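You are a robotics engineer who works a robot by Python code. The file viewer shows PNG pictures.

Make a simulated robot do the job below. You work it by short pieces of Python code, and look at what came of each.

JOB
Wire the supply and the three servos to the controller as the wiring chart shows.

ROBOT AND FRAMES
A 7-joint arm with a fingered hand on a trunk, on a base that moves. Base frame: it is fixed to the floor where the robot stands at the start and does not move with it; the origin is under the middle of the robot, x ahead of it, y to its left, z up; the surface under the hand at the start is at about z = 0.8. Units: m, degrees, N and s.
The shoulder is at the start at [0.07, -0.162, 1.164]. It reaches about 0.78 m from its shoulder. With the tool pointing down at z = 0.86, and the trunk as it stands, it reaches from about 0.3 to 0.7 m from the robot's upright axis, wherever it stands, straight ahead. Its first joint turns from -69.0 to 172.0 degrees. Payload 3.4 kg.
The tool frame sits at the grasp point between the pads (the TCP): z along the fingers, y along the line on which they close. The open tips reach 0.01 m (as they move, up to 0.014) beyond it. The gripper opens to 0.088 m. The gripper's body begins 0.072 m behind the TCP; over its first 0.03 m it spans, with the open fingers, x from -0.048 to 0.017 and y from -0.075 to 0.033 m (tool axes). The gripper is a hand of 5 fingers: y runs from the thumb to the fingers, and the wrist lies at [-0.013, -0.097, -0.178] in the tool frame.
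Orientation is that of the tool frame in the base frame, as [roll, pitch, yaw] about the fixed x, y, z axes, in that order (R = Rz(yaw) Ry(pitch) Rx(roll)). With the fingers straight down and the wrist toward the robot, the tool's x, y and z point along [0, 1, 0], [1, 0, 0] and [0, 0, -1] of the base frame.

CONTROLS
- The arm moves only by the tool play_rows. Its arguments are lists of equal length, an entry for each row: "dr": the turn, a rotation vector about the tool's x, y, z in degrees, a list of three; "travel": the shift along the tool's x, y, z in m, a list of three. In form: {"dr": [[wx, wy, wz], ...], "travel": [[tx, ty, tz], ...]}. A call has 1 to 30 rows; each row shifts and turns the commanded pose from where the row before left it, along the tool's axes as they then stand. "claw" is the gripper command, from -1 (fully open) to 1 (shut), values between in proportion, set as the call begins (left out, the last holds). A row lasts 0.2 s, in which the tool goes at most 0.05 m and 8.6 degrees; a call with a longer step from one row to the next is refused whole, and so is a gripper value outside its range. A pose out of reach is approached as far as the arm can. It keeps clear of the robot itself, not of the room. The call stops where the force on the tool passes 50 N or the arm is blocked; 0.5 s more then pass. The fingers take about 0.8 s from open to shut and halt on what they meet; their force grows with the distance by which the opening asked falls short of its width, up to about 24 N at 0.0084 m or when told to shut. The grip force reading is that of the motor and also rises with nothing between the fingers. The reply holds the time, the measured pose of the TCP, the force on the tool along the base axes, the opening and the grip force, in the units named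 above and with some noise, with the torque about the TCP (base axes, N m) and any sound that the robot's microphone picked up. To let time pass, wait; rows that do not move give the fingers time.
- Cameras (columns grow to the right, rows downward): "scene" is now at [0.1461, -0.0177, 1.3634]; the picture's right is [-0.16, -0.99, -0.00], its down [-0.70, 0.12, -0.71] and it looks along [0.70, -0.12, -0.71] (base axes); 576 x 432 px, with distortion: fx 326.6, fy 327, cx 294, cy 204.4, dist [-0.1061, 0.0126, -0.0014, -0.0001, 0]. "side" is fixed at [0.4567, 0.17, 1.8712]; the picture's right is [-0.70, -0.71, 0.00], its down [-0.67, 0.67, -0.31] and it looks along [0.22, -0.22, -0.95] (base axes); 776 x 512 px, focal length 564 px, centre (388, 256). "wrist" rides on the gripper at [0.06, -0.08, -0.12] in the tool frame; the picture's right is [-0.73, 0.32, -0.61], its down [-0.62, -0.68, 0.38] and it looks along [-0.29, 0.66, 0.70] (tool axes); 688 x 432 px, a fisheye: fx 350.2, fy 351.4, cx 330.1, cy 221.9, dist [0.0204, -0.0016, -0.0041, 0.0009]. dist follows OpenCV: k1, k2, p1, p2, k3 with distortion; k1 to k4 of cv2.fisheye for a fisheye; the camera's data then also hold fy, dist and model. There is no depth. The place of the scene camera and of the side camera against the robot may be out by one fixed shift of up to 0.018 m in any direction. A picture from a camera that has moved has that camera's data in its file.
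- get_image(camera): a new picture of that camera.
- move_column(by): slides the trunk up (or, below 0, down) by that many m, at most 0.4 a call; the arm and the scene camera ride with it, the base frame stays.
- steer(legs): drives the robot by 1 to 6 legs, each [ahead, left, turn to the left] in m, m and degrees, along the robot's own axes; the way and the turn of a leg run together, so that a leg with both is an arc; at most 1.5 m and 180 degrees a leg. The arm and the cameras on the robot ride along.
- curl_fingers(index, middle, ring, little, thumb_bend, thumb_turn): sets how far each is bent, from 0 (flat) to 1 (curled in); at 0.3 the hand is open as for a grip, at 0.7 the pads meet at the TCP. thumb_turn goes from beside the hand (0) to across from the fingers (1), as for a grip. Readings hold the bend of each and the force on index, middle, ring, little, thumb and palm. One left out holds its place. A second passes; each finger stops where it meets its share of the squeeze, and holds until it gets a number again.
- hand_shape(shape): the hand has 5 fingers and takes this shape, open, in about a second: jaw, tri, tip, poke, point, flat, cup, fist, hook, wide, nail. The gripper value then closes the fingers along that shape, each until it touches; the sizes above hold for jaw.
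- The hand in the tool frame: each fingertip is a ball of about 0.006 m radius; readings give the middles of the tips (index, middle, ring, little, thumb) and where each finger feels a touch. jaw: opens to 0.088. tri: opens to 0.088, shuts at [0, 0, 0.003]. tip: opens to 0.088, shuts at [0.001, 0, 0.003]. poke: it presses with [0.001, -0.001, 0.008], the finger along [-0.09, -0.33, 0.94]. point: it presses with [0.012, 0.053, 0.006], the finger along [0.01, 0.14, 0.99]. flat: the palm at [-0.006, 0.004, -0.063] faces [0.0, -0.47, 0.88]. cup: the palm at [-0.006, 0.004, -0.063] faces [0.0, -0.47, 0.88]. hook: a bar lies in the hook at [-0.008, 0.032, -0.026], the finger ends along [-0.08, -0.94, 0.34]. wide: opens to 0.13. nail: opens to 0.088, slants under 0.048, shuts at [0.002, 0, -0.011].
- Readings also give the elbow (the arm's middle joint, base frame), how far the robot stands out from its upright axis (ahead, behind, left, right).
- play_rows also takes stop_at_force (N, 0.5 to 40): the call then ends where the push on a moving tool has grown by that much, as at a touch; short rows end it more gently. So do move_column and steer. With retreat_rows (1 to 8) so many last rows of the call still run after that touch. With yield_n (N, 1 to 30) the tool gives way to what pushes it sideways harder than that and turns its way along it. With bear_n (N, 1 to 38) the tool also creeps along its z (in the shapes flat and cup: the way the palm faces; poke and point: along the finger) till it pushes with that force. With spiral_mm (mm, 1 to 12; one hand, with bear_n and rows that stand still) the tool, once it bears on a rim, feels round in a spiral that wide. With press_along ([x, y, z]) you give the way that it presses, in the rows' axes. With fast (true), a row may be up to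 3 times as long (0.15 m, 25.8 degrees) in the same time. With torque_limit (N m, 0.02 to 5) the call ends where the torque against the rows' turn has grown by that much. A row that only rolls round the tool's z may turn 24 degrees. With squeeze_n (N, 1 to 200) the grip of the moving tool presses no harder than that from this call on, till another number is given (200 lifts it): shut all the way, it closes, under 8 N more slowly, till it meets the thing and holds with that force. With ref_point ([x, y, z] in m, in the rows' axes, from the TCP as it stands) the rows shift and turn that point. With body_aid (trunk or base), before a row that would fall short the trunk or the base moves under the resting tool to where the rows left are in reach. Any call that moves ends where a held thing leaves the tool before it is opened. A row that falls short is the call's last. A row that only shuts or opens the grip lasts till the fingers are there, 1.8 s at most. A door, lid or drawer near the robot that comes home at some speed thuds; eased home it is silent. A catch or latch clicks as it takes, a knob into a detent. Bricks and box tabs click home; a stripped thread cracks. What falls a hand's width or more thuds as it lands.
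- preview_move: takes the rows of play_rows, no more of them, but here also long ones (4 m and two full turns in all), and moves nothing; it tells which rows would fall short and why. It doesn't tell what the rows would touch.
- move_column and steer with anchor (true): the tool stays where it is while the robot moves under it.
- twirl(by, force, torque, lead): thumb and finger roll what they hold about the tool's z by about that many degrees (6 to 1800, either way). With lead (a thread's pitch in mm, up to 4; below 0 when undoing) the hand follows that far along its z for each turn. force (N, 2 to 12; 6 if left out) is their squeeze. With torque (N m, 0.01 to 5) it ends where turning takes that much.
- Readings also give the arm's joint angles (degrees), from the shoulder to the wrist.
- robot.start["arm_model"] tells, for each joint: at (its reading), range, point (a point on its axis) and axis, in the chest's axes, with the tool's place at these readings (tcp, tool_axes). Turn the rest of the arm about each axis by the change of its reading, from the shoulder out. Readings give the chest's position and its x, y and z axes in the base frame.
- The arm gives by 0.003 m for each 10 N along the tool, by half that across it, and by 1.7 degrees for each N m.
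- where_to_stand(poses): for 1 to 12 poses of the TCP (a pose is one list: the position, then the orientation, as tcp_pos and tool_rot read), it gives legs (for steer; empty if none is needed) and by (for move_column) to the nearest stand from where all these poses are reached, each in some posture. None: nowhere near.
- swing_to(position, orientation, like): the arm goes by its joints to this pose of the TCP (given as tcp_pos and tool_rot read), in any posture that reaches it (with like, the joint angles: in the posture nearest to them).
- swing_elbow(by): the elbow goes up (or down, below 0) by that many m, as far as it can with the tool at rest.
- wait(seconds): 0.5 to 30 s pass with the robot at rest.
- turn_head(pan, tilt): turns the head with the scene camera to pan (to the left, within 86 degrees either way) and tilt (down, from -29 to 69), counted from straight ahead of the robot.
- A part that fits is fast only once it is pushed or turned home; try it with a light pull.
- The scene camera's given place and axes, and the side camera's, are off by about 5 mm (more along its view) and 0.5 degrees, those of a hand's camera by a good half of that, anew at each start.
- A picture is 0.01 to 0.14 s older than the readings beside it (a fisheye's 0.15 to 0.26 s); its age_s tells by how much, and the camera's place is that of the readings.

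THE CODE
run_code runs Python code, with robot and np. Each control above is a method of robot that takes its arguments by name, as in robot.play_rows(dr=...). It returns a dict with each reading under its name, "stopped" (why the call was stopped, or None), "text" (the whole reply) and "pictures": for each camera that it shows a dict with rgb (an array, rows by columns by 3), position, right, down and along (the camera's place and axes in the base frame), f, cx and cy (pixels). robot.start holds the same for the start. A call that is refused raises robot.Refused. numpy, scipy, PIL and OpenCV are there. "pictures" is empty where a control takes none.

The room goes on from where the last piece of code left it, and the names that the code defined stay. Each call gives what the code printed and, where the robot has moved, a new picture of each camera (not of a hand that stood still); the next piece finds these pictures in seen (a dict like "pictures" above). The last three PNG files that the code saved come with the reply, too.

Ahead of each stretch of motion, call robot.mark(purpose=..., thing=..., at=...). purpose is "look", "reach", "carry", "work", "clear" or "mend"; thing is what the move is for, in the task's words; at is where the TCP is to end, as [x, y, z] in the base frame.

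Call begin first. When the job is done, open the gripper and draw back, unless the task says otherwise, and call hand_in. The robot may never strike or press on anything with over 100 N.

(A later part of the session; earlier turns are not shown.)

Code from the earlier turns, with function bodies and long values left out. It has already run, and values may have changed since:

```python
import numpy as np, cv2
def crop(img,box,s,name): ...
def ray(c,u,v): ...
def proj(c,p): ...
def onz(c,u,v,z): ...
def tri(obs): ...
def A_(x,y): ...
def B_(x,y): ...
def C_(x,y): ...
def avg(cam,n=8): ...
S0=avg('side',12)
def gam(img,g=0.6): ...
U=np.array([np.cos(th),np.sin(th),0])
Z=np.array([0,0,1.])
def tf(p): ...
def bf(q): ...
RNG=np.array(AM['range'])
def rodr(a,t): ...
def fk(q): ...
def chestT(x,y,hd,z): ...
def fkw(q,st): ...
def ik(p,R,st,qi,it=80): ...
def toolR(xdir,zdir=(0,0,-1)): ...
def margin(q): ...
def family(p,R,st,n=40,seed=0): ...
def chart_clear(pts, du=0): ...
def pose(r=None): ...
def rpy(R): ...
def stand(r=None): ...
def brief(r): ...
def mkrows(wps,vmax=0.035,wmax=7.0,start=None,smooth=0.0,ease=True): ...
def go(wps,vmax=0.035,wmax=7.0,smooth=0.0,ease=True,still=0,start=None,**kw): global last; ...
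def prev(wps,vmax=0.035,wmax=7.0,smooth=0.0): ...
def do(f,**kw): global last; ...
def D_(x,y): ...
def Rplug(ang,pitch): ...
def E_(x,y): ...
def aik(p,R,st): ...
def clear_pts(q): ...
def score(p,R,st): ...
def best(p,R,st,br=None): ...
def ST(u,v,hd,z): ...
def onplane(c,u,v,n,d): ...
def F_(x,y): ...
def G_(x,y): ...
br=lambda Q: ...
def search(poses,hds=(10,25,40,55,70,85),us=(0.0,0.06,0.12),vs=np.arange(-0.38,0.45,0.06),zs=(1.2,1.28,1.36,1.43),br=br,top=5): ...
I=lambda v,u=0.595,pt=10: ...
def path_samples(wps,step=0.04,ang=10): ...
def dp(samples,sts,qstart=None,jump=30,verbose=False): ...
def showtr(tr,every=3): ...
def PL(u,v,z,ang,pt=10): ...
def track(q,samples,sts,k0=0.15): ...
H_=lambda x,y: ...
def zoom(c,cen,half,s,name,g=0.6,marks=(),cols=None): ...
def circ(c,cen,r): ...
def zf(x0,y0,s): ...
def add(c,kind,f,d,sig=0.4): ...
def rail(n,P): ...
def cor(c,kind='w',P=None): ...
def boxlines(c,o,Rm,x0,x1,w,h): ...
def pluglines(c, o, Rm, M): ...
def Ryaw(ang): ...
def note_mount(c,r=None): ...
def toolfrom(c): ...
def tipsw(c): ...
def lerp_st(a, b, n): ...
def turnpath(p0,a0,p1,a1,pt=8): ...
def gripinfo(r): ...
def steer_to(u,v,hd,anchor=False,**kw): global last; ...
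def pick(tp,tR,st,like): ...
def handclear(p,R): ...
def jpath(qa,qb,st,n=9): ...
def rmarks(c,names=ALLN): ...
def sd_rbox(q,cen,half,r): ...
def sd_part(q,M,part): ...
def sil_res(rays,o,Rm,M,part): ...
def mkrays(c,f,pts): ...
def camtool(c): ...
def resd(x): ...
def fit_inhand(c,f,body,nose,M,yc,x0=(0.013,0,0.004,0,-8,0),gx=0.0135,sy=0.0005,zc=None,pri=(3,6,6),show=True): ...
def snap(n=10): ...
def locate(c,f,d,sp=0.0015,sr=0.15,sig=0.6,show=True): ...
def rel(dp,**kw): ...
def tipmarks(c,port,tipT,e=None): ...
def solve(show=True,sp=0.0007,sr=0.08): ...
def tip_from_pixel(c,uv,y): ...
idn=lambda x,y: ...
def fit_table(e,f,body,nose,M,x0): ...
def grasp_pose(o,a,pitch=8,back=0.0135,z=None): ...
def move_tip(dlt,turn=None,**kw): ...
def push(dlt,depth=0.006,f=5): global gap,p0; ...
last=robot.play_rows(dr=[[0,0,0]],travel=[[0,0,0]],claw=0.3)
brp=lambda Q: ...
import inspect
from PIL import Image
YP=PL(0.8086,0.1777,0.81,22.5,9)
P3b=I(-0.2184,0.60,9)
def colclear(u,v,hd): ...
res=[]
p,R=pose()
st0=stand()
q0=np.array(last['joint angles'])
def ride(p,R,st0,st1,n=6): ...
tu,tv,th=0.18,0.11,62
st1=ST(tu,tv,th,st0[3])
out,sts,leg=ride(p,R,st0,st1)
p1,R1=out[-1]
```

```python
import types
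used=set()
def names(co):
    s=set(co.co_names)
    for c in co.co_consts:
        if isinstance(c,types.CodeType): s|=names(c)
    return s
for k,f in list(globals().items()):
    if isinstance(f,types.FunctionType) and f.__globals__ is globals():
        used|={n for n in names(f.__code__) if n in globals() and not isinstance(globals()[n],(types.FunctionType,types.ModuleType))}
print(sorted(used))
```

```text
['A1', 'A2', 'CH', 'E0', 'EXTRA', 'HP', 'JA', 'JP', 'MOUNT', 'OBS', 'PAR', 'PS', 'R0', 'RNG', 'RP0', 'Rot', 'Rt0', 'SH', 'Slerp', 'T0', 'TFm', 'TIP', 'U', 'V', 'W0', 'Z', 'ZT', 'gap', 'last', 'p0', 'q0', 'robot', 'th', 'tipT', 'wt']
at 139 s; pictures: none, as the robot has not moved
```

```python
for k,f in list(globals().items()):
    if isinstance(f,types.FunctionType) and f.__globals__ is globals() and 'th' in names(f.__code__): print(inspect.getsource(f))
am=robot.start['arm_model']; print(am if not isinstance(am,dict) else {k:(v if k!='joints' else v) for k,v in am.items()})
```

```text
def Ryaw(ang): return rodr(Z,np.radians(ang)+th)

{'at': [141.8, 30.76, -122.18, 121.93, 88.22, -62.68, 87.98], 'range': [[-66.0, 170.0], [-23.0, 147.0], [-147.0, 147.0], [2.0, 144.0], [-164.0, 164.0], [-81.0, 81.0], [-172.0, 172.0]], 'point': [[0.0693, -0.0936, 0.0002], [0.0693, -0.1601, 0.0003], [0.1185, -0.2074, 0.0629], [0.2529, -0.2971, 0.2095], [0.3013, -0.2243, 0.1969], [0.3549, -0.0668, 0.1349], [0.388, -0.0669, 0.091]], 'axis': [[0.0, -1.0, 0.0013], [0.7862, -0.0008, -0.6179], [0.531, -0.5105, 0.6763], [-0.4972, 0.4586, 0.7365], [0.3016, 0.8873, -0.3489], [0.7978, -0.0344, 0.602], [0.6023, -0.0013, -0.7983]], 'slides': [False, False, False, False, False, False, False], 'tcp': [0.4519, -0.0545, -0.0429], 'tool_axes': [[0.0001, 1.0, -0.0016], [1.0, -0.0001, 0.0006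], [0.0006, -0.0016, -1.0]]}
at 139 s; pictures: none, as the robot has not moved
```

```python
q0=np.array(am['at'],float); th=np.arctan2(U[1],U[0]); print(np.degrees(th))
KEEP={k:globals()[k] for k in ('q0','th','A1','A2','E0','R0','T0','W0','wt','SH','PS','HP','JA','JP','U','V','Z','ZT','TFm','RP0','Rt0','RNG')}
def restore(): globals().update(KEEP)
qn=lambda: np.array(last['joint angles'],float)
p,R=pose(); st0=stand(); print('model err',(fkw(qn(),st0)[0]-p).round(4))
tu,tv,thd=0.18,0.11,62
st1=ST(tu,tv,thd,st0[3])
out,sts,leg=ride(p,R,st0,st1); print(leg)
for (pp,RR),s in zip(out,sts):
    b=tf([s[0],s[1],0]); print(tf(pp),handclear(pp,RR),'col',round(colclear(b[0],b[1],s[2]),3), round(track(qn(),[(pp,RR)],s,0)[0][1],3))
p1,R1=out[-1]
for dz in (0.12,0.15):
    wps=[(p1,R1),PL(0.58,-0.05,0.95,-12,9),PL(0.68,0.10,0.835+dz,10,9),PL(0.8086,0.1777,0.835+dz,22.5,9)]
    sm=path_samples(wps); tr=track(qn(),sm,st1); showtr(tr,2); print([handclear(*s) for s in sm[::2]])
    st2=st1[:3]+(st1[3]-dz,)
    tr2=track(tr[-1][0],[PL(0.8086,0.1777,z,22.5,9) for z in (0.835,0.82,0.81)],st2); showtr(tr2,1); print(handclear(*YP))
```

```text
9.6
model err [-0.0009 -0.0015  0.0014]
[0.16684099162676985, 0.004347240216948123, -25.099999999999994]
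[ 0.5545 -0.0838  0.8863] (0.077, 0.037) col 0.057 0.086
[ 0.5569 -0.0898  0.8863] (0.077, 0.033) col 0.058 0.097
[ 0.5588 -0.0959  0.8863] (0.077, 0.029) col 0.056 0.107
[ 0.5602 -0.1022  0.8863] (0.077, 0.026) col 0.053 0.118
[ 0.561  -0.1086  0.8863] (0.077, 0.024) col 0.047 0.128
[ 0.5612 -0.115   0.8863] (0.077, 0.023) col 0.04 0.137
    0 [  39.   83. -118.  109. -123.   59.   37.] 0.137 22 [ 0.61 -0.1   1.31]
    2 [  44.   87. -114.  120. -126.   73.   33.] 0.137 8 [ 0.61 -0.1   1.32]
    4 [  53.   85. -112.  123. -125.   81.   26.] 0.166 -99 [ 0.61 -0.09  1.32]
    6 [  81.   74. -137.  117. -120.   81.   21.] 0.132 -99 [ 0.64 -0.03  1.33]
    8 [  85.   65. -137.  109. -117.   81.   13.] 0.092 0 [0.65 0.02 1.33]
    10 [  85.   59. -134.   94. -114.   77.   -3.] 0.077 4 [0.66 0.05 1.33]
    12 [  82.   52. -131.   75. -111.   72.  -19.] 0.079 9 [0.66 0.09 1.32]
[(0.077, 0.023), (0.092, 0.055), (0.108, 0.07), (0.11, 0.073), (0.054, 0.102), (0.057, 0.124), (0.036, 0.178)]
    0 [  82.   53. -130.   75. -112.   72.  -19.] 0.067 9 [0.66 0.08 1.19]
    1 [  79.   51. -129.   73. -112.   71.  -19.] 0.066 10 [0.65 0.09 1.18]
    2 [  77.   50. -129.   71. -112.   70.  -19.] 0.065 11 [0.65 0.09 1.18]
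(0.001, 0.143)
    0 [  39.   83. -118.  109. -123.   59.   37.] 0.137 22 [ 0.61 -0.1   1.31]
    2 [  44.   87. -114.  120. -126.   73.   33.] 0.137 8 [ 0.61 -0.1   1.32]
    4 [  54.   86. -112.  124. -125.   81.   26.] 0.168 -99 [ 0.61 -0.09  1.32]
    6 [  92.   74. -147.  120. -118.   81.   22.] 0.142 -99 [ 0.64 -0.03  1.34]
    8 [  97.   65. -147.  114. -114.   81.   13.] 0.116 -99 [0.66 0.02 1.36]
    10 [  95.   59. -143.   99. -111.   77.   -2.] 0.105 4 [0.66 0.05 1.36]
    12 [  91.   53. -138.   80. -108.   73.  -19.] 0.087 8 [0.66 0.08 1.34]
[(0.077, 0.023), (0.092, 0.055), (0.107, 0.076), (0.111, 0.091), (0.062, 0.128), (0.059, 0.148), (0.036, 0.196)]
    0 [  90.   54. -137.   80. -109.   73.  -19.] 0.068 8 [0.66 0.08 1.19]
    1 [  87.   52. -136.   78. -109.   72.  -19.] 0.067 9 [0.66 0.09 1.18]
    2 [  85.   52. -135.   76. -109.   71.  -19.] 0.067 10 [0.66 0.09 1.17]
(0.001, 0.143)
at 139 s; pictures: none, as the robot has not moved
```

```python
for dz,pt in ((0.08,18),(0.10,22),(0.12,25)):
    wps=[(p1,R1),PL(0.575,-0.05,0.91,-10,pt),PL(0.67,0.10,0.835+dz,10,pt),PL(0.8086,0.1777,0.835+dz,22.5,9)]
    sm=path_samples(wps); tr=track(qn(),sm,st1); print(dz,pt); showtr(tr,2); print([handclear(*s) for s in sm[::2]])
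    st2=st1[:3]+(st1[3]-dz,)
    tr2=track(tr[-1][0],[PL(0.8086,0.1777,z,22.5,9) for z in (0.835,0.81)],st2); showtr(tr2,1)
    g=PL(0.8086,0.1777,0.81+dz,22.5,9)
    wps=[g,PL(0.66,0.10,0.81+dz,10,pt),PL(0.565,-0.02,0.90,0,14),PL(0.555,-0.2184,0.86,0,9),I(-0.2184,0.6,9)]
    sm=path_samples(wps); tr3=track(tr2[-1][0],sm,st1); showtr(tr3,2); print([handclear(*s) for s in sm[::2]])
```

```text
0.08 18
    0 [  39.   83. -118.  109. -123.   59.   37.] 0.137 22 [ 0.61 -0.1   1.31]
    2 [  42.   78. -116.  120. -138.   80.   46.] 0.104 1 [ 0.62 -0.07  1.29]
    4 [  61.   70. -129.  117. -133.   81.   41.] 0.142 -99 [ 0.64 -0.03  1.29]
    6 [  71.   62. -134.  111. -129.   81.   33.] 0.093 -99 [0.65 0.02 1.29]
    8 [  74.   58. -132.   99. -125.   78.   17.] 0.054 3 [0.65 0.05 1.29]
    10 [  75.   53. -129.   80. -117.   71.   -7.] 0.048 10 [0.65 0.08 1.29]
    11 [  74.   49. -127.   67. -112.   68.  -20.] 0.078 13 [0.65 0.1  1.28]
[(0.077, 0.023), (0.095, 0.04), (0.097, 0.031), (0.079, 0.047), (0.04, 0.072), (0.05, 0.124)]
    0 [  73.   49. -127.   67. -112.   69.  -20.] 0.064 12 [0.65 0.1  1.2 ]
    1 [  69.   46. -126.   61. -111.   66.  -21.] 0.061 15 [0.64 0.11 1.18]
    0 [  69.   46. -125.   61. -112.   66.  -21.] 0.071 15 [0.64 0.11 1.26]
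    2 [  69.   53. -127.   82. -121.   72.    1.] 0.028 9 [0.65 0.07 1.27]
    4 [  67.   56. -128.   97. -127.   78.   20.] 0.053 3 [0.65 0.05 1.27]
    6 [  63.   61. -129.  109. -132.   81.   33.] 0.093 0 [0.64 0.02 1.27]
    8 [  59.   67. -131.  118. -136.   80.   41.] 0.129 1 [ 0.63 -0.02  1.27]
    10 [  52.   73. -134.  119. -143.   75.   44.] 0.085 6 [ 0.62 -0.05  1.28]
    12 [  45.   78. -135.  114. -150.   64.   44.] 0.084 12 [ 0.61 -0.08  1.29]
    14 [  35.   79. -135.  105. -156.   53.   46.] 0.089 8 [ 0.6  -0.09  1.29]
    16 [  29.   76. -133.   93. -155.   42.   45.] 0.117 9 [ 0.6  -0.09  1.27]
    17 [  29.   74. -132.   86. -150.   38.   40.] 0.139 14 [ 0.6  -0.08  1.26]
[(0.036, 0.153), (0.052, 0.092), (0.037, 0.055), (0.075, 0.032), (0.085, 0.023), (0.082, 0.035), (0.07, 0.03), (0.058, 0.031), (0.036, 0.01)]
0.1 22
    0 [  39.   83. -118.  109. -123.   59.   37.] 0.137 22 [ 0.61 -0.1   1.31]
    2 [  40.   79. -116.  117. -136.   75.   48.] 0.104 6 [ 0.61 -0.08  1.29]
    4 [  60.   71. -134.  120. -137.   81.   51.] 0.117 -99 [ 0.63 -0.03  1.28]
    6 [  75.   63. -144.  117. -131.   81.   46.] 0.119 -99 [0.65 0.02 1.3 ]
    8 [  81.   57. -143.  112. -128.   81.   36.] 0.077 0 [0.65 0.05 1.31]
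    10 [  84.   55. -141.   95. -120.   73.   10.] 0.054 6 [0.66 0.07 1.32]
    12 [  81.   49. -135.   72. -108.   67.  -18.] 0.078 12 [0.65 0.1  1.31]
[(0.077, 0.023), (0.088, 0.037), (0.097, 0.036), (0.107, 0.046), (0.052, 0.073), (0.058, 0.104), (0.036, 0.168)]
    0 [  80.   49. -134.   72. -109.   68.  -18.] 0.065 13 [0.65 0.1  1.21]
    1 [  75.   47. -132.   66. -109.   65.  -19.] 0.063 15 [0.65 0.11 1.19]
    0 [  75.   47. -131.   66. -109.   66.  -19.] 0.078 15 [0.65 0.11 1.28]
    2 [  76.   54. -133.   87. -120.   72.    5.] 0.033 9 [0.65 0.07 1.29]
    4 [  72.   57. -133.  102. -128.   80.   25.] 0.056 1 [0.65 0.05 1.29]
    6 [  71.   59. -139.  113. -132.   81.   40.] 0.094 0 [0.65 0.04 1.28]
    8 [  65.   65. -140.  119. -135.   79.   46.] 0.127 2 [ 0.64 -0.    1.28]
    10 [  58.   71. -142.  119. -142.   73.   47.] 0.085 5 [ 0.63 -0.04  1.28]
    12 [  50.   77. -142.  114. -150.   63.   46.] 0.084 5 [ 0.62 -0.07  1.29]
    14 [  39.   78. -141.  105. -156.   52.   48.] 0.089 6 [ 0.61 -0.09  1.29]
    16 [  32.   76. -137.   93. -155.   42.   47.] 0.117 9 [ 0.6  -0.09  1.27]
    17 [  32.   73. -136.   86. -150.   38.   42.] 0.139 11 [ 0.6  -0.08  1.26]
[(0.036, 0.159), (0.053, 0.099), (0.038, 0.064), (0.076, 0.042), (0.089, 0.027), (0.082, 0.035), (0.07, 0.03), (0.058, 0.031), (0.036, 0.01)]
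0.12 25
    0 [  39.   83. -118.  109. -123.   59.   37.] 0.137 22 [ 0.61 -0.1   1.31]
    2 [  40.   78. -117.  118. -138.   76.   51.] 0.099 5 [ 0.61 -0.08  1.29]
    4 [  66.   67. -144.  121. -137.   81.   59.] 0.111 -99 [ 0.64 -0.01  1.29]
    6 [  78.   62. -147.  120. -133.   81.   51.] 0.117 -99 [0.65 0.03 1.31]
    8 [  86.   57. -147.  116. -129.   81.   41.] 0.084 -99 [0.66 0.06 1.32]
    10 [  89.   56. -145.  100. -120.   74.   13.] 0.07 2 [0.66 0.07 1.34]
    12 [  86.   50. -139.   75. -107.   68.  -18.] 0.079 8 [0.66 0.1  1.33]
[(0.077, 0.023), (0.086, 0.037), (0.099, 0.04), (0.109, 0.058), (0.053, 0.088), (0.06, 0.117), (0.036, 0.178)]
    0 [  85.   50. -138.   75. -108.   69.  -18.] 0.066 9 [0.66 0.1  1.2 ]
    1 [  80.   48. -136.   71. -108.   66.  -18.] 0.064 11 [0.65 0.1  1.18]
    0 [  80.   49. -135.   71. -108.   67.  -18.] 0.078 12 [0.65 0.1  1.3 ]
    2 [  81.   55. -136.   92. -121.   74.    7.] 0.047 7 [0.66 0.07 1.31]
    4 [  78.   57. -139.  107. -129.   81.   29.] 0.063 0 [0.65 0.05 1.3 ]
    6 [  77.   57. -147.  116. -131.   80.   46.] 0.097 0 [0.65 0.05 1.3 ]
    8 [  70.   63. -147.  120. -135.   77.   49.] 0.125 0 [0.65 0.01 1.29]
    10 [  62.   70. -147.  119. -142.   71.   49.] 0.085 0 [ 0.63 -0.03  1.28]
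    12 [  53.   75. -146.  114. -150.   63.   47.] 0.084 1 [ 0.62 -0.06  1.29]
    14 [  42.   77. -144.  105. -156.   52.   49.] 0.089 3 [ 0.61 -0.08  1.28]
    16 [  35.   75. -140.   93. -155.   41.   48.] 0.117 7 [ 0.6  -0.08  1.27]
    17 [  33.   73. -138.   86. -150.   37.   43.] 0.14 9 [ 0.6  -0.08  1.26]
[(0.036, 0.166), (0.053, 0.109), (0.037, 0.077), (0.077, 0.054), (0.094, 0.031), (0.082, 0.035), (0.07, 0.03), (0.058, 0.031), (0.036, 0.01)]
at 139 s; pictures: none, as the robot has not moved
```

```python
restore()
p,R=pose(); st0=stand()
for (tu,tv,thd) in ((0.16,0.12,75),(0.17,0.12,70),(0.17,0.17,72)):
  for dz in (0.11,0.14):
    st1=ST(tu,tv,thd,st0[3]); G=PL(0.8086,0.1777,0.835+dz,22.5,9)
    out,sts,leg=ride(*G,st1,st0); pre=out[-1]
    print('stand',tu,tv,thd,'dz',dz,'pre',tf(pre[0]),'col',[round(colclear(*tf([s[0],s[1],0])[:2],s[2]),3) for s in sts])
    wps=[(p,R),PL(0.585,0.0,0.91,8,9),PL(0.65,0.09,0.94,20,9),pre]
    sm=path_samples(wps); tr=track(qn(),sm,st0); showtr(tr,2); print('   ',[handclear(*s) for s in sm[::2]],[handclear(*s)[0] for s in out])
    st2=st1[:3]+(st1[3]-dz,)
    tr2=track(tr[-1][0],[PL(0.8086,0.1777,z,22.5,9) for z in (0.835,0.81)],st2); showtr(tr2,1)
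```

```text
stand 0.16 0.12 75 dz 0.11 pre [0.7359 0.1506 0.945 ] col [np.float64(0.032), np.float64(0.04), np.float64(0.046), np.float64(0.051), np.float64(0.055), np.float64(0.057)]
    0 [  39.   83. -118.  109. -123.   59.   37.] 0.086 22 [ 0.59 -0.05  1.31]
    2 [  44.   83. -113.  109. -120.   68.   28.] 0.107 13 [ 0.59 -0.04  1.31]
    4 [  50.   82. -109.  105. -118.   75.   16.] 0.138 6 [ 0.59 -0.03  1.31]
    6 [  56.   79. -105.   97. -118.   80.    2.] 0.099 1 [ 0.59 -0.01  1.31]
    8 [  59.   75. -105.   83. -120.   76.  -15.] 0.08 5 [0.59 0.01 1.3 ]
    9 [  60.   73. -104.   75. -120.   73.  -24.] 0.072 8 [0.59 0.03 1.3 ]
    [(0.077, 0.037), (0.093, 0.036), (0.109, 0.039), (0.047, 0.082), (0.028, 0.101)] [0.036, 0.039, 0.043, 0.048, 0.054, 0.039]
    0 [  60.   73. -105.   75. -120.   73.  -24.] 0.064 8 [0.64 0.09 1.19]
    1 [  57.   69. -106.   70. -119.   69.  -24.] 0.061 12 [0.63 0.1  1.17]
stand 0.16 0.12 75 dz 0.14 pre [0.7359 0.1506 0.975 ] col [np.float64(0.032), np.float64(0.04), np.float64(0.046), np.float64(0.051), np.float64(0.055), np.float64(0.057)]
    0 [  39.   83. -118.  109. -123.   59.   37.] 0.086 22 [ 0.59 -0.05  1.31]
    2 [  44.   83. -113.  109. -120.   68.   28.] 0.107 13 [ 0.59 -0.04  1.31]
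    4 [  50.   82. -109.  105. -118.   75.   16.] 0.138 6 [ 0.59 -0.03  1.31]
    6 [  56.   79. -105.   97. -118.   80.    2.] 0.099 1 [ 0.59 -0.01  1.31]
    8 [  61.   78. -104.   87. -120.   79.  -16.] 0.095 2 [0.59 0.   1.31]
    9 [  64.   77. -103.   80. -121.   77.  -26.] 0.098 4 [0.59 0.01 1.31]
    [(0.077, 0.037), (0.093, 0.036), (0.109, 0.039), (0.047, 0.082), (0.029, 0.118)] [0.036, 0.039, 0.043, 0.048, 0.054, 0.044]
    0 [  64.   77. -103.   80. -121.   77.  -26.] 0.066 4 [0.64 0.07 1.17]
    1 [  61.   73. -105.   76. -120.   73.  -24.] 0.064 8 [0.64 0.08 1.16]
stand 0.17 0.12 70 dz 0.11 pre [0.7072 0.2012 0.945 ] col [np.float64(0.033), np.float64(0.041), np.float64(0.047), np.float64(0.052), np.float64(0.056), np.float64(0.057)]
    0 [  39.   83. -118.  109. -123.   59.   37.] 0.086 22 [ 0.59 -0.05  1.31]
    2 [  44.   83. -113.  109. -120.   68.   28.] 0.107 13 [ 0.59 -0.04  1.31]
    4 [  50.   82. -109.  105. -118.   75.   16.] 0.138 6 [ 0.59 -0.03  1.31]
    6 [  56.   79. -105.   97. -118.   80.    2.] 0.099 1 [ 0.59 -0.01  1.31]
    8 [  60.   74. -104.   88. -120.   80.  -11.] 0.069 1 [0.59 0.02 1.3 ]
    10 [  63.   67. -105.   76. -122.   76.  -24.] 0.059 5 [0.58 0.05 1.29]
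    [(0.077, 0.037), (0.093, 0.036), (0.109, 0.039), (0.047, 0.082), (0.006, 0.108), (0.002, 0.151)] [0.036, 0.028, 0.021, 0.016, 0.013, 0.002]
    0 [  63.   67. -105.   76. -122.   76.  -24.] 0.066 5 [0.64 0.07 1.18]
    1 [  60.   64. -106.   71. -121.   72.  -23.] 0.064 9 [0.64 0.09 1.17]
stand 0.17 0.12 70 dz 0.14 pre [0.7072 0.2012 0.975 ] col [np.float64(0.033), np.float64(0.041), np.float64(0.047), np.float64(0.052), np.float64(0.056), np.float64(0.057)]
    0 [  39.   83. -118.  109. -123.   59.   37.] 0.086 22 [ 0.59 -0.05  1.31]
    2 [  44.   83. -113.  109. -120.   68.   28.] 0.107 13 [ 0.59 -0.04  1.31]
    4 [  50.   82. -109.  105. -118.   75.   16.] 0.138 6 [ 0.59 -0.03  1.31]
    6 [  56.   79. -105.   97. -118.   80.    2.] 0.099 1 [ 0.59 -0.01  1.31]
    8 [  64.   75. -107.   90. -120.   81.  -11.] 0.082 -99 [0.59 0.02 1.31]
    10 [  68.   71. -106.   82. -121.   80.  -24.] 0.089 1 [0.59 0.04 1.31]
    [(0.077, 0.037), (0.093, 0.036), (0.109, 0.039), (0.047, 0.082), (0.006, 0.12), (0.011, 0.17)] [0.036, 0.028, 0.021, 0.016, 0.013, 0.011]
    0 [  69.   71. -107.   82. -121.   80.  -24.] 0.067 1 [0.65 0.06 1.17]
    1 [  66.   68. -108.   77. -121.   76.  -23.] 0.066 5 [0.65 0.07 1.16]
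stand 0.17 0.17 72 dz 0.11 pre [0.7284 0.132  0.945 ] col [np.float64(0.043), np.float64(0.038), np.float64(0.046), np.float64(0.052), np.float64(0.055), np.float64(0.057)]
    0 [  39.   83. -118.  109. -123.   59.   37.] 0.086 22 [ 0.59 -0.05  1.31]
    2 [  44.   83. -113.  109. -120.   68.   28.] 0.107 13 [ 0.59 -0.04  1.31]
    4 [  50.   82. -109.  105. -118.   75.   16.] 0.138 6 [ 0.59 -0.03  1.31]
    6 [  56.   79. -105.   97. -118.   80.    2.] 0.099 1 [ 0.59 -0.01  1.31]
    8 [  58.   78. -105.   87. -122.   75.  -14.] 0.091 6 [0.59 0.   1.31]
    9 [  59.   77. -105.   82. -123.   71.  -23.] 0.088 10 [0.59 0.01 1.31]
    [(0.077, 0.037), (0.093, 0.036), (0.109, 0.039), (0.047, 0.082), (0.036, 0.094)] [0.036, 0.042, 0.05, 0.059, 0.048, 0.036]
    0 [  59.   77. -105.   82. -123.   71.  -23.] 0.064 10 [0.64 0.09 1.2 ]
    1 [  57.   73. -107.   77. -123.   68.  -21.] 0.062 13 [0.64 0.11 1.18]
stand 0.17 0.17 72 dz 0.14 pre [0.7284 0.132  0.975 ] col [np.float64(0.043), np.float64(0.038), np.float64(0.046), np.float64(0.052), np.float64(0.055), np.float64(0.057)]
    0 [  39.   83. -118.  109. -123.   59.   37.] 0.086 22 [ 0.59 -0.05  1.31]
    2 [  44.   83. -113.  109. -120.   68.   28.] 0.107 13 [ 0.59 -0.04  1.31]
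    4 [  50.   82. -109.  105. -118.   75.   16.] 0.138 6 [ 0.59 -0.03  1.31]
    6 [  56.   79. -105.   97. -118.   80.    2.] 0.099 1 [ 0.59 -0.01  1.31]
    8 [  61.   80. -104.   91. -122.   78.  -16.] 0.105 3 [ 0.59 -0.01  1.32]
    9 [  62.   81. -104.   87. -124.   76.  -24.] 0.11 5 [ 0.59 -0.01  1.32]
    [(0.077, 0.037), (0.093, 0.036), (0.109, 0.039), (0.047, 0.082), (0.037, 0.112)] [0.036, 0.042, 0.05, 0.059, 0.052, 0.041]
    0 [  63.   81. -104.   87. -124.   76.  -24.] 0.066 5 [0.64 0.08 1.18]
    1 [  60.   77. -105.   83. -123.   72.  -23.] 0.064 9 [0.64 0.09 1.17]
at 139 s; pictures: none, as the robot has not moved
```

```python
restore()
p,R=pose(); st0=stand(); STY=(0.17,0.17,72); dz=0.10
st1=ST(*STY,st0[3]); G=PL(0.8086,0.1777,0.835+dz,22.5,9)
pre=ride(*G,st1,st0)[0][-1]
wps=[PL(0.585,0.0,0.902,10,9),PL(0.65,0.075,0.918,24,9),pre]
sm=path_samples([(p,R)]+wps); tr=track(qn(),sm,st0); showtr(tr,2); print([handclear(*s) for s in sm])
r=prev(wps,smooth=0.03)
```

```text
0 [  39.   83. -118.  109. -123.   59.   37.] 0.086 22 [ 0.59 -0.05  1.31]
    2 [  44.   82. -114.  108. -121.   67.   28.] 0.104 14 [ 0.59 -0.04  1.3 ]
    4 [  49.   80. -110.  104. -121.   73.   17.] 0.143 8 [ 0.59 -0.02  1.3 ]
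    6 [  53.   78. -108.   96. -122.   75.    2.] 0.108 6 [ 0.59 -0.01  1.3 ]
    8 [  57.   77. -106.   86. -123.   72.  -14.] 0.089 9 [0.59 0.   1.3 ]
    9 [  58.   75. -106.   80. -123.   70.  -22.] 0.082 11 [0.59 0.01 1.3 ]
[(0.077, 0.037), (0.083, 0.033), (0.088, 0.032), (0.093, 0.028), (0.098, 0.026), (0.085, 0.039), (0.058, 0.058), (0.045, 0.067), (0.041, 0.079), (0.036, 0.102)]
10 every row is in reach
fingertips at the last pose, as now bent (base frame): [[0.717, 0.242, 0.932], [0.708, 0.231, 0.931], [0.673, 0.234, 0.978], [0.665, 0.228, 0.981], [0.68, 0.266, 0.932]]
at 139 s; pictures: scene, wrist, side
```

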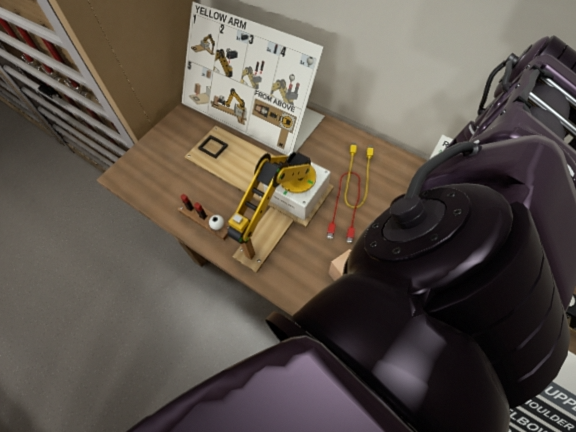

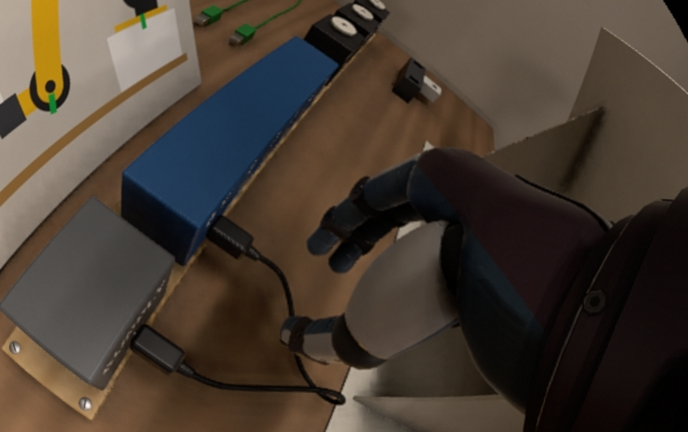

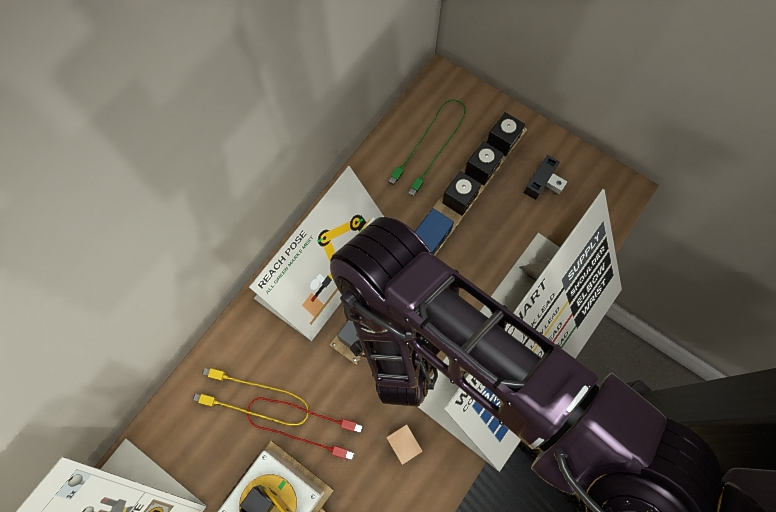

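```python
robot.mark(purpose='reach',thing='yellow lead, first plug',at=[float(x) for x in bf([0.8086,0.1777,0.81])])
go(wps,smooth=0.03,claw=0.2,squeeze_n=9,still=2)
w=snap(8); Image.fromarray(gam(w['rgb'],0.7)).resize((1376,864),Image.BICUBIC).save('wrist_now.png')
```

```text
t 141.2 stop None tcp(uvz) [0.7291 0.1322 0.9352] x [0.7842 0.5996 0.1599] z [ 0.1238  0.1013 -0.9871]
  F(uvz) [-0.6  0.4 -0.4] T [-0.01  0.01  0.01] w 0.0337 ff 0.1 [0.0, 0.0, 0.1, 0.0, 0.0, 0.1] q [61.7, 76.1, -109.9, 81.3, -122.8, 69.5, -20.9] elb [0.5896 0.0127 1.3051] chest [ 0.1152 -0.0413  1.3611]
  > mean force: [0.44, 0.07, 0.34]
  > joints allow a turn about the tool's z of: [80.0, -50.0]
at 141 s; pictures: scene, wrist, side, wrist_now.png
```

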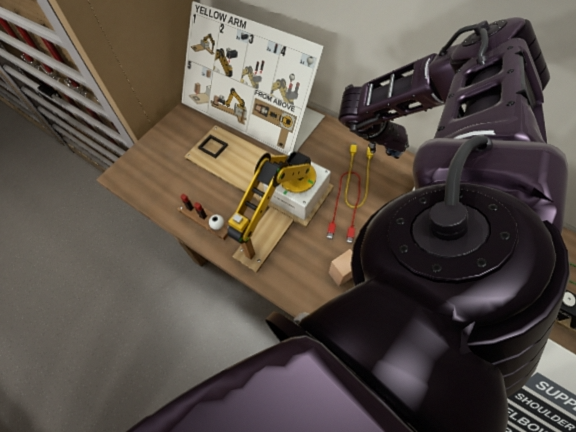

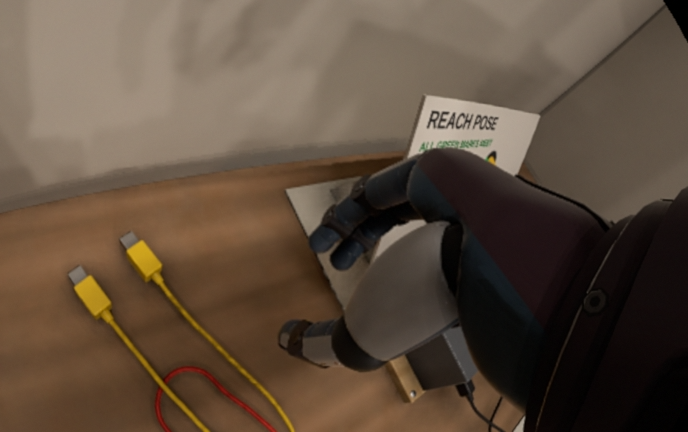

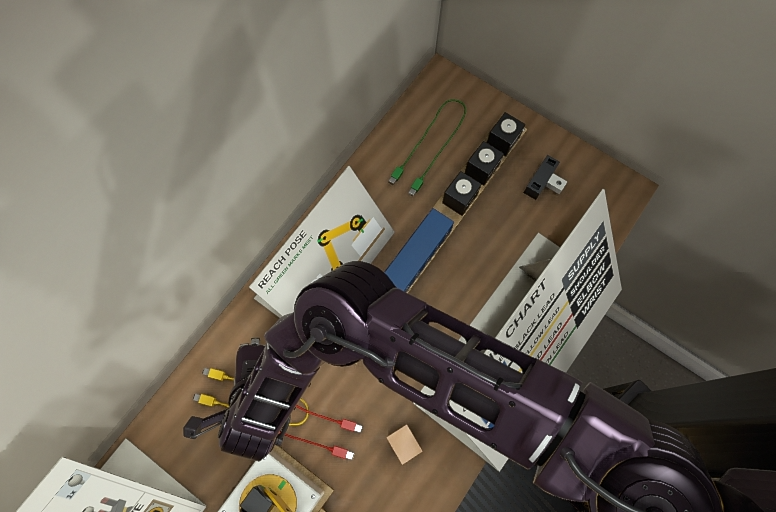

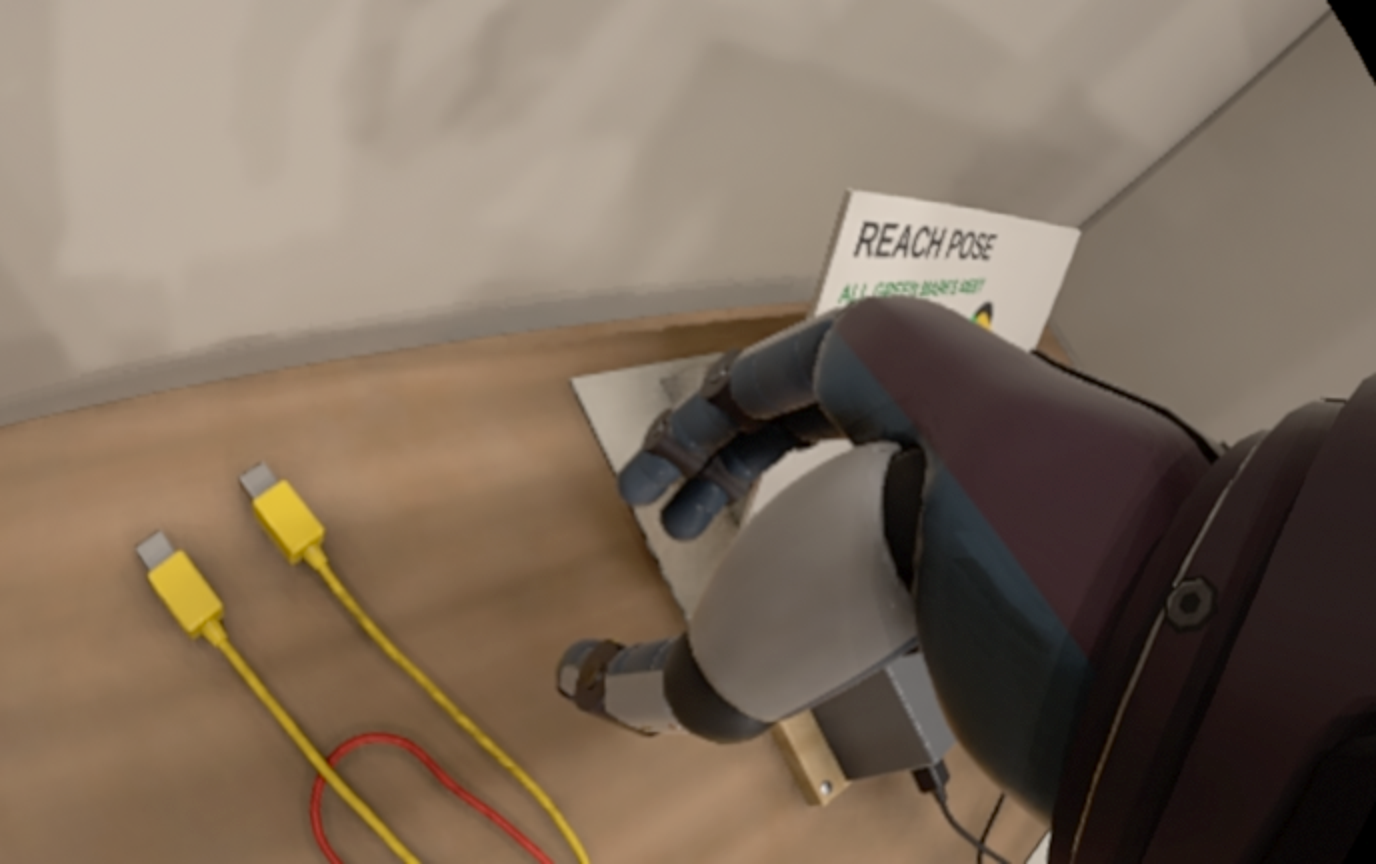

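```python
WY0=w
steer_to(*STY)
w=snap(8); WY1=w; Image.fromarray(gam(w['rgb'],0.7)).resize((1376,864),Image.BICUBIC).save('wrist_now.png')
print(handclear(*pose()))
```

```text
t 143.3 stop None tcp(uvz) [0.8113 0.1753 0.936 ] x [0.9107 0.3809 0.1599] z [ 0.1461  0.0649 -0.9871]
  F(uvz) [ 0.8 -0.2 -0.4] T [-0.01 -0.02  0.01] w 0.0337 ff 0.0 [0.1, 0.0, 0.0, 0.0, 0.0, 0.0] q [61.7, 76.1, -109.9, 81.3, -122.9, 69.5, -20.9] elb [0.643  0.0926 1.3024] chest [0.1734 0.1666 1.3611]
  base [0.1665 0.1708] 72.6 stands out [0.41, 0.261, 0.261, 0.607]
(0.039, 0.169)
at 143 s; pictures: scene, wrist, side, wrist_now.png
```

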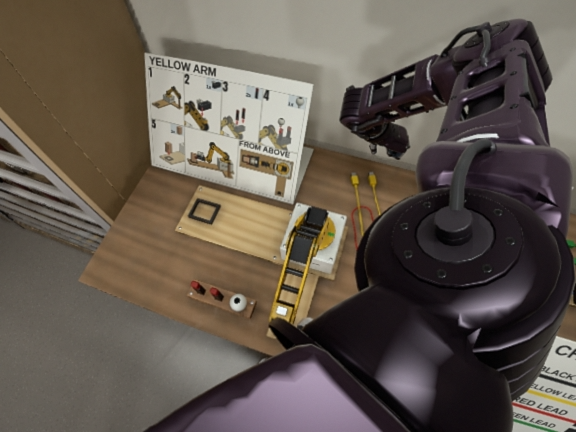

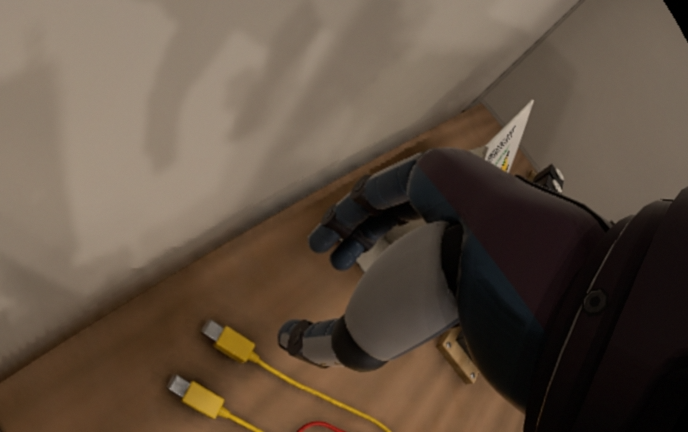

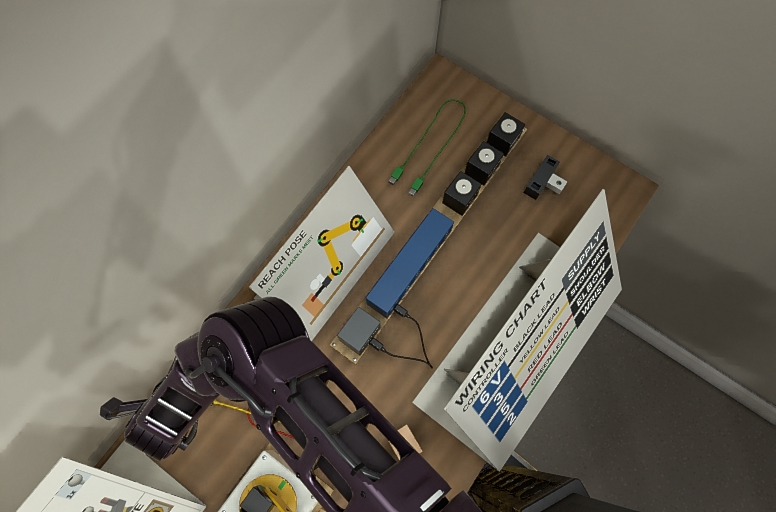

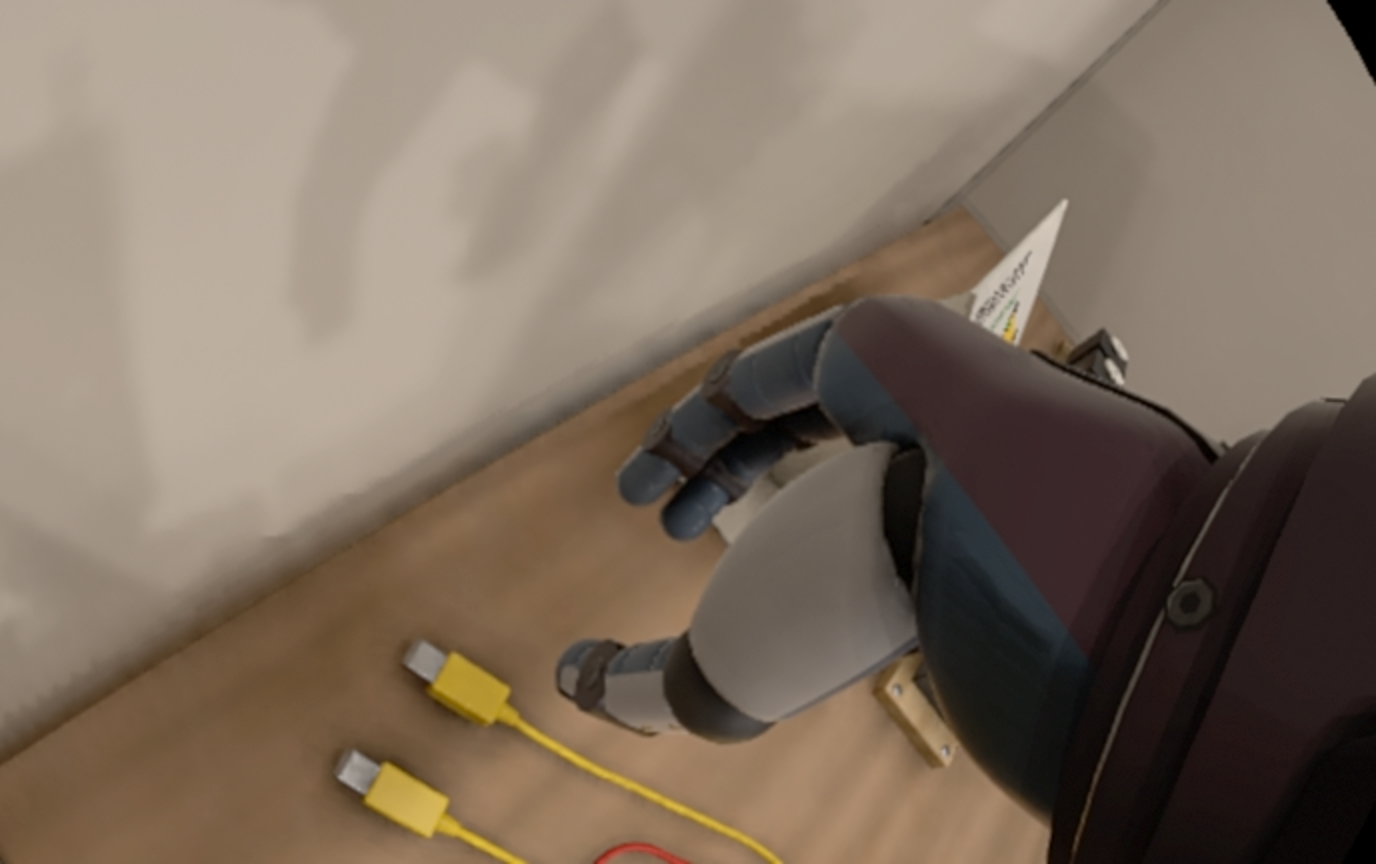

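```python
do('move_column',by=-0.10)
import time; time.sleep(0.3)
w=snap(10); WY2=w
e=cor(w); c0=proj(e,bf([0.811,0.179,0.806])); print(c0)
f2=zoom(w,c0,(70,55),9,'z2.png',0.7)
for W_,nm in ((WY0,'z0.png'),(WY1,'z1.png')):
    c_=proj(cor(W_),bf([0.805,0.198,0.806])); globals()['f'+nm[1]]=zoom(W_,c_,(70,60),9,nm,0.7)
```

```text
t 145.1 stop None tcp(uvz) [0.8104 0.1749 0.8357] x [0.912  0.3778 0.1599] z [ 0.147   0.0628 -0.9871]
  F(uvz) [-0.1  0.7  0.5] T [-0.02  0.01 -0.04] w 0.0337 ff 0.0 [0.1, 0.0, 0.1, 0.1, 0.0, 0.0] q [61.2, 76.1, -109.4, 81.2, -122.9, 69.5, -20.9] elb [0.6459 0.0926 1.2042] chest [0.1727 0.1665 1.2605]
[285.2982 311.2285]
z2.png origin 215 256 scale 9
z0.png origin 49 214 scale 9
z1.png origin 149 309 scale 9
at 145 s; pictures: scene, wrist, side, z2.png, z0.png, z1.png
```

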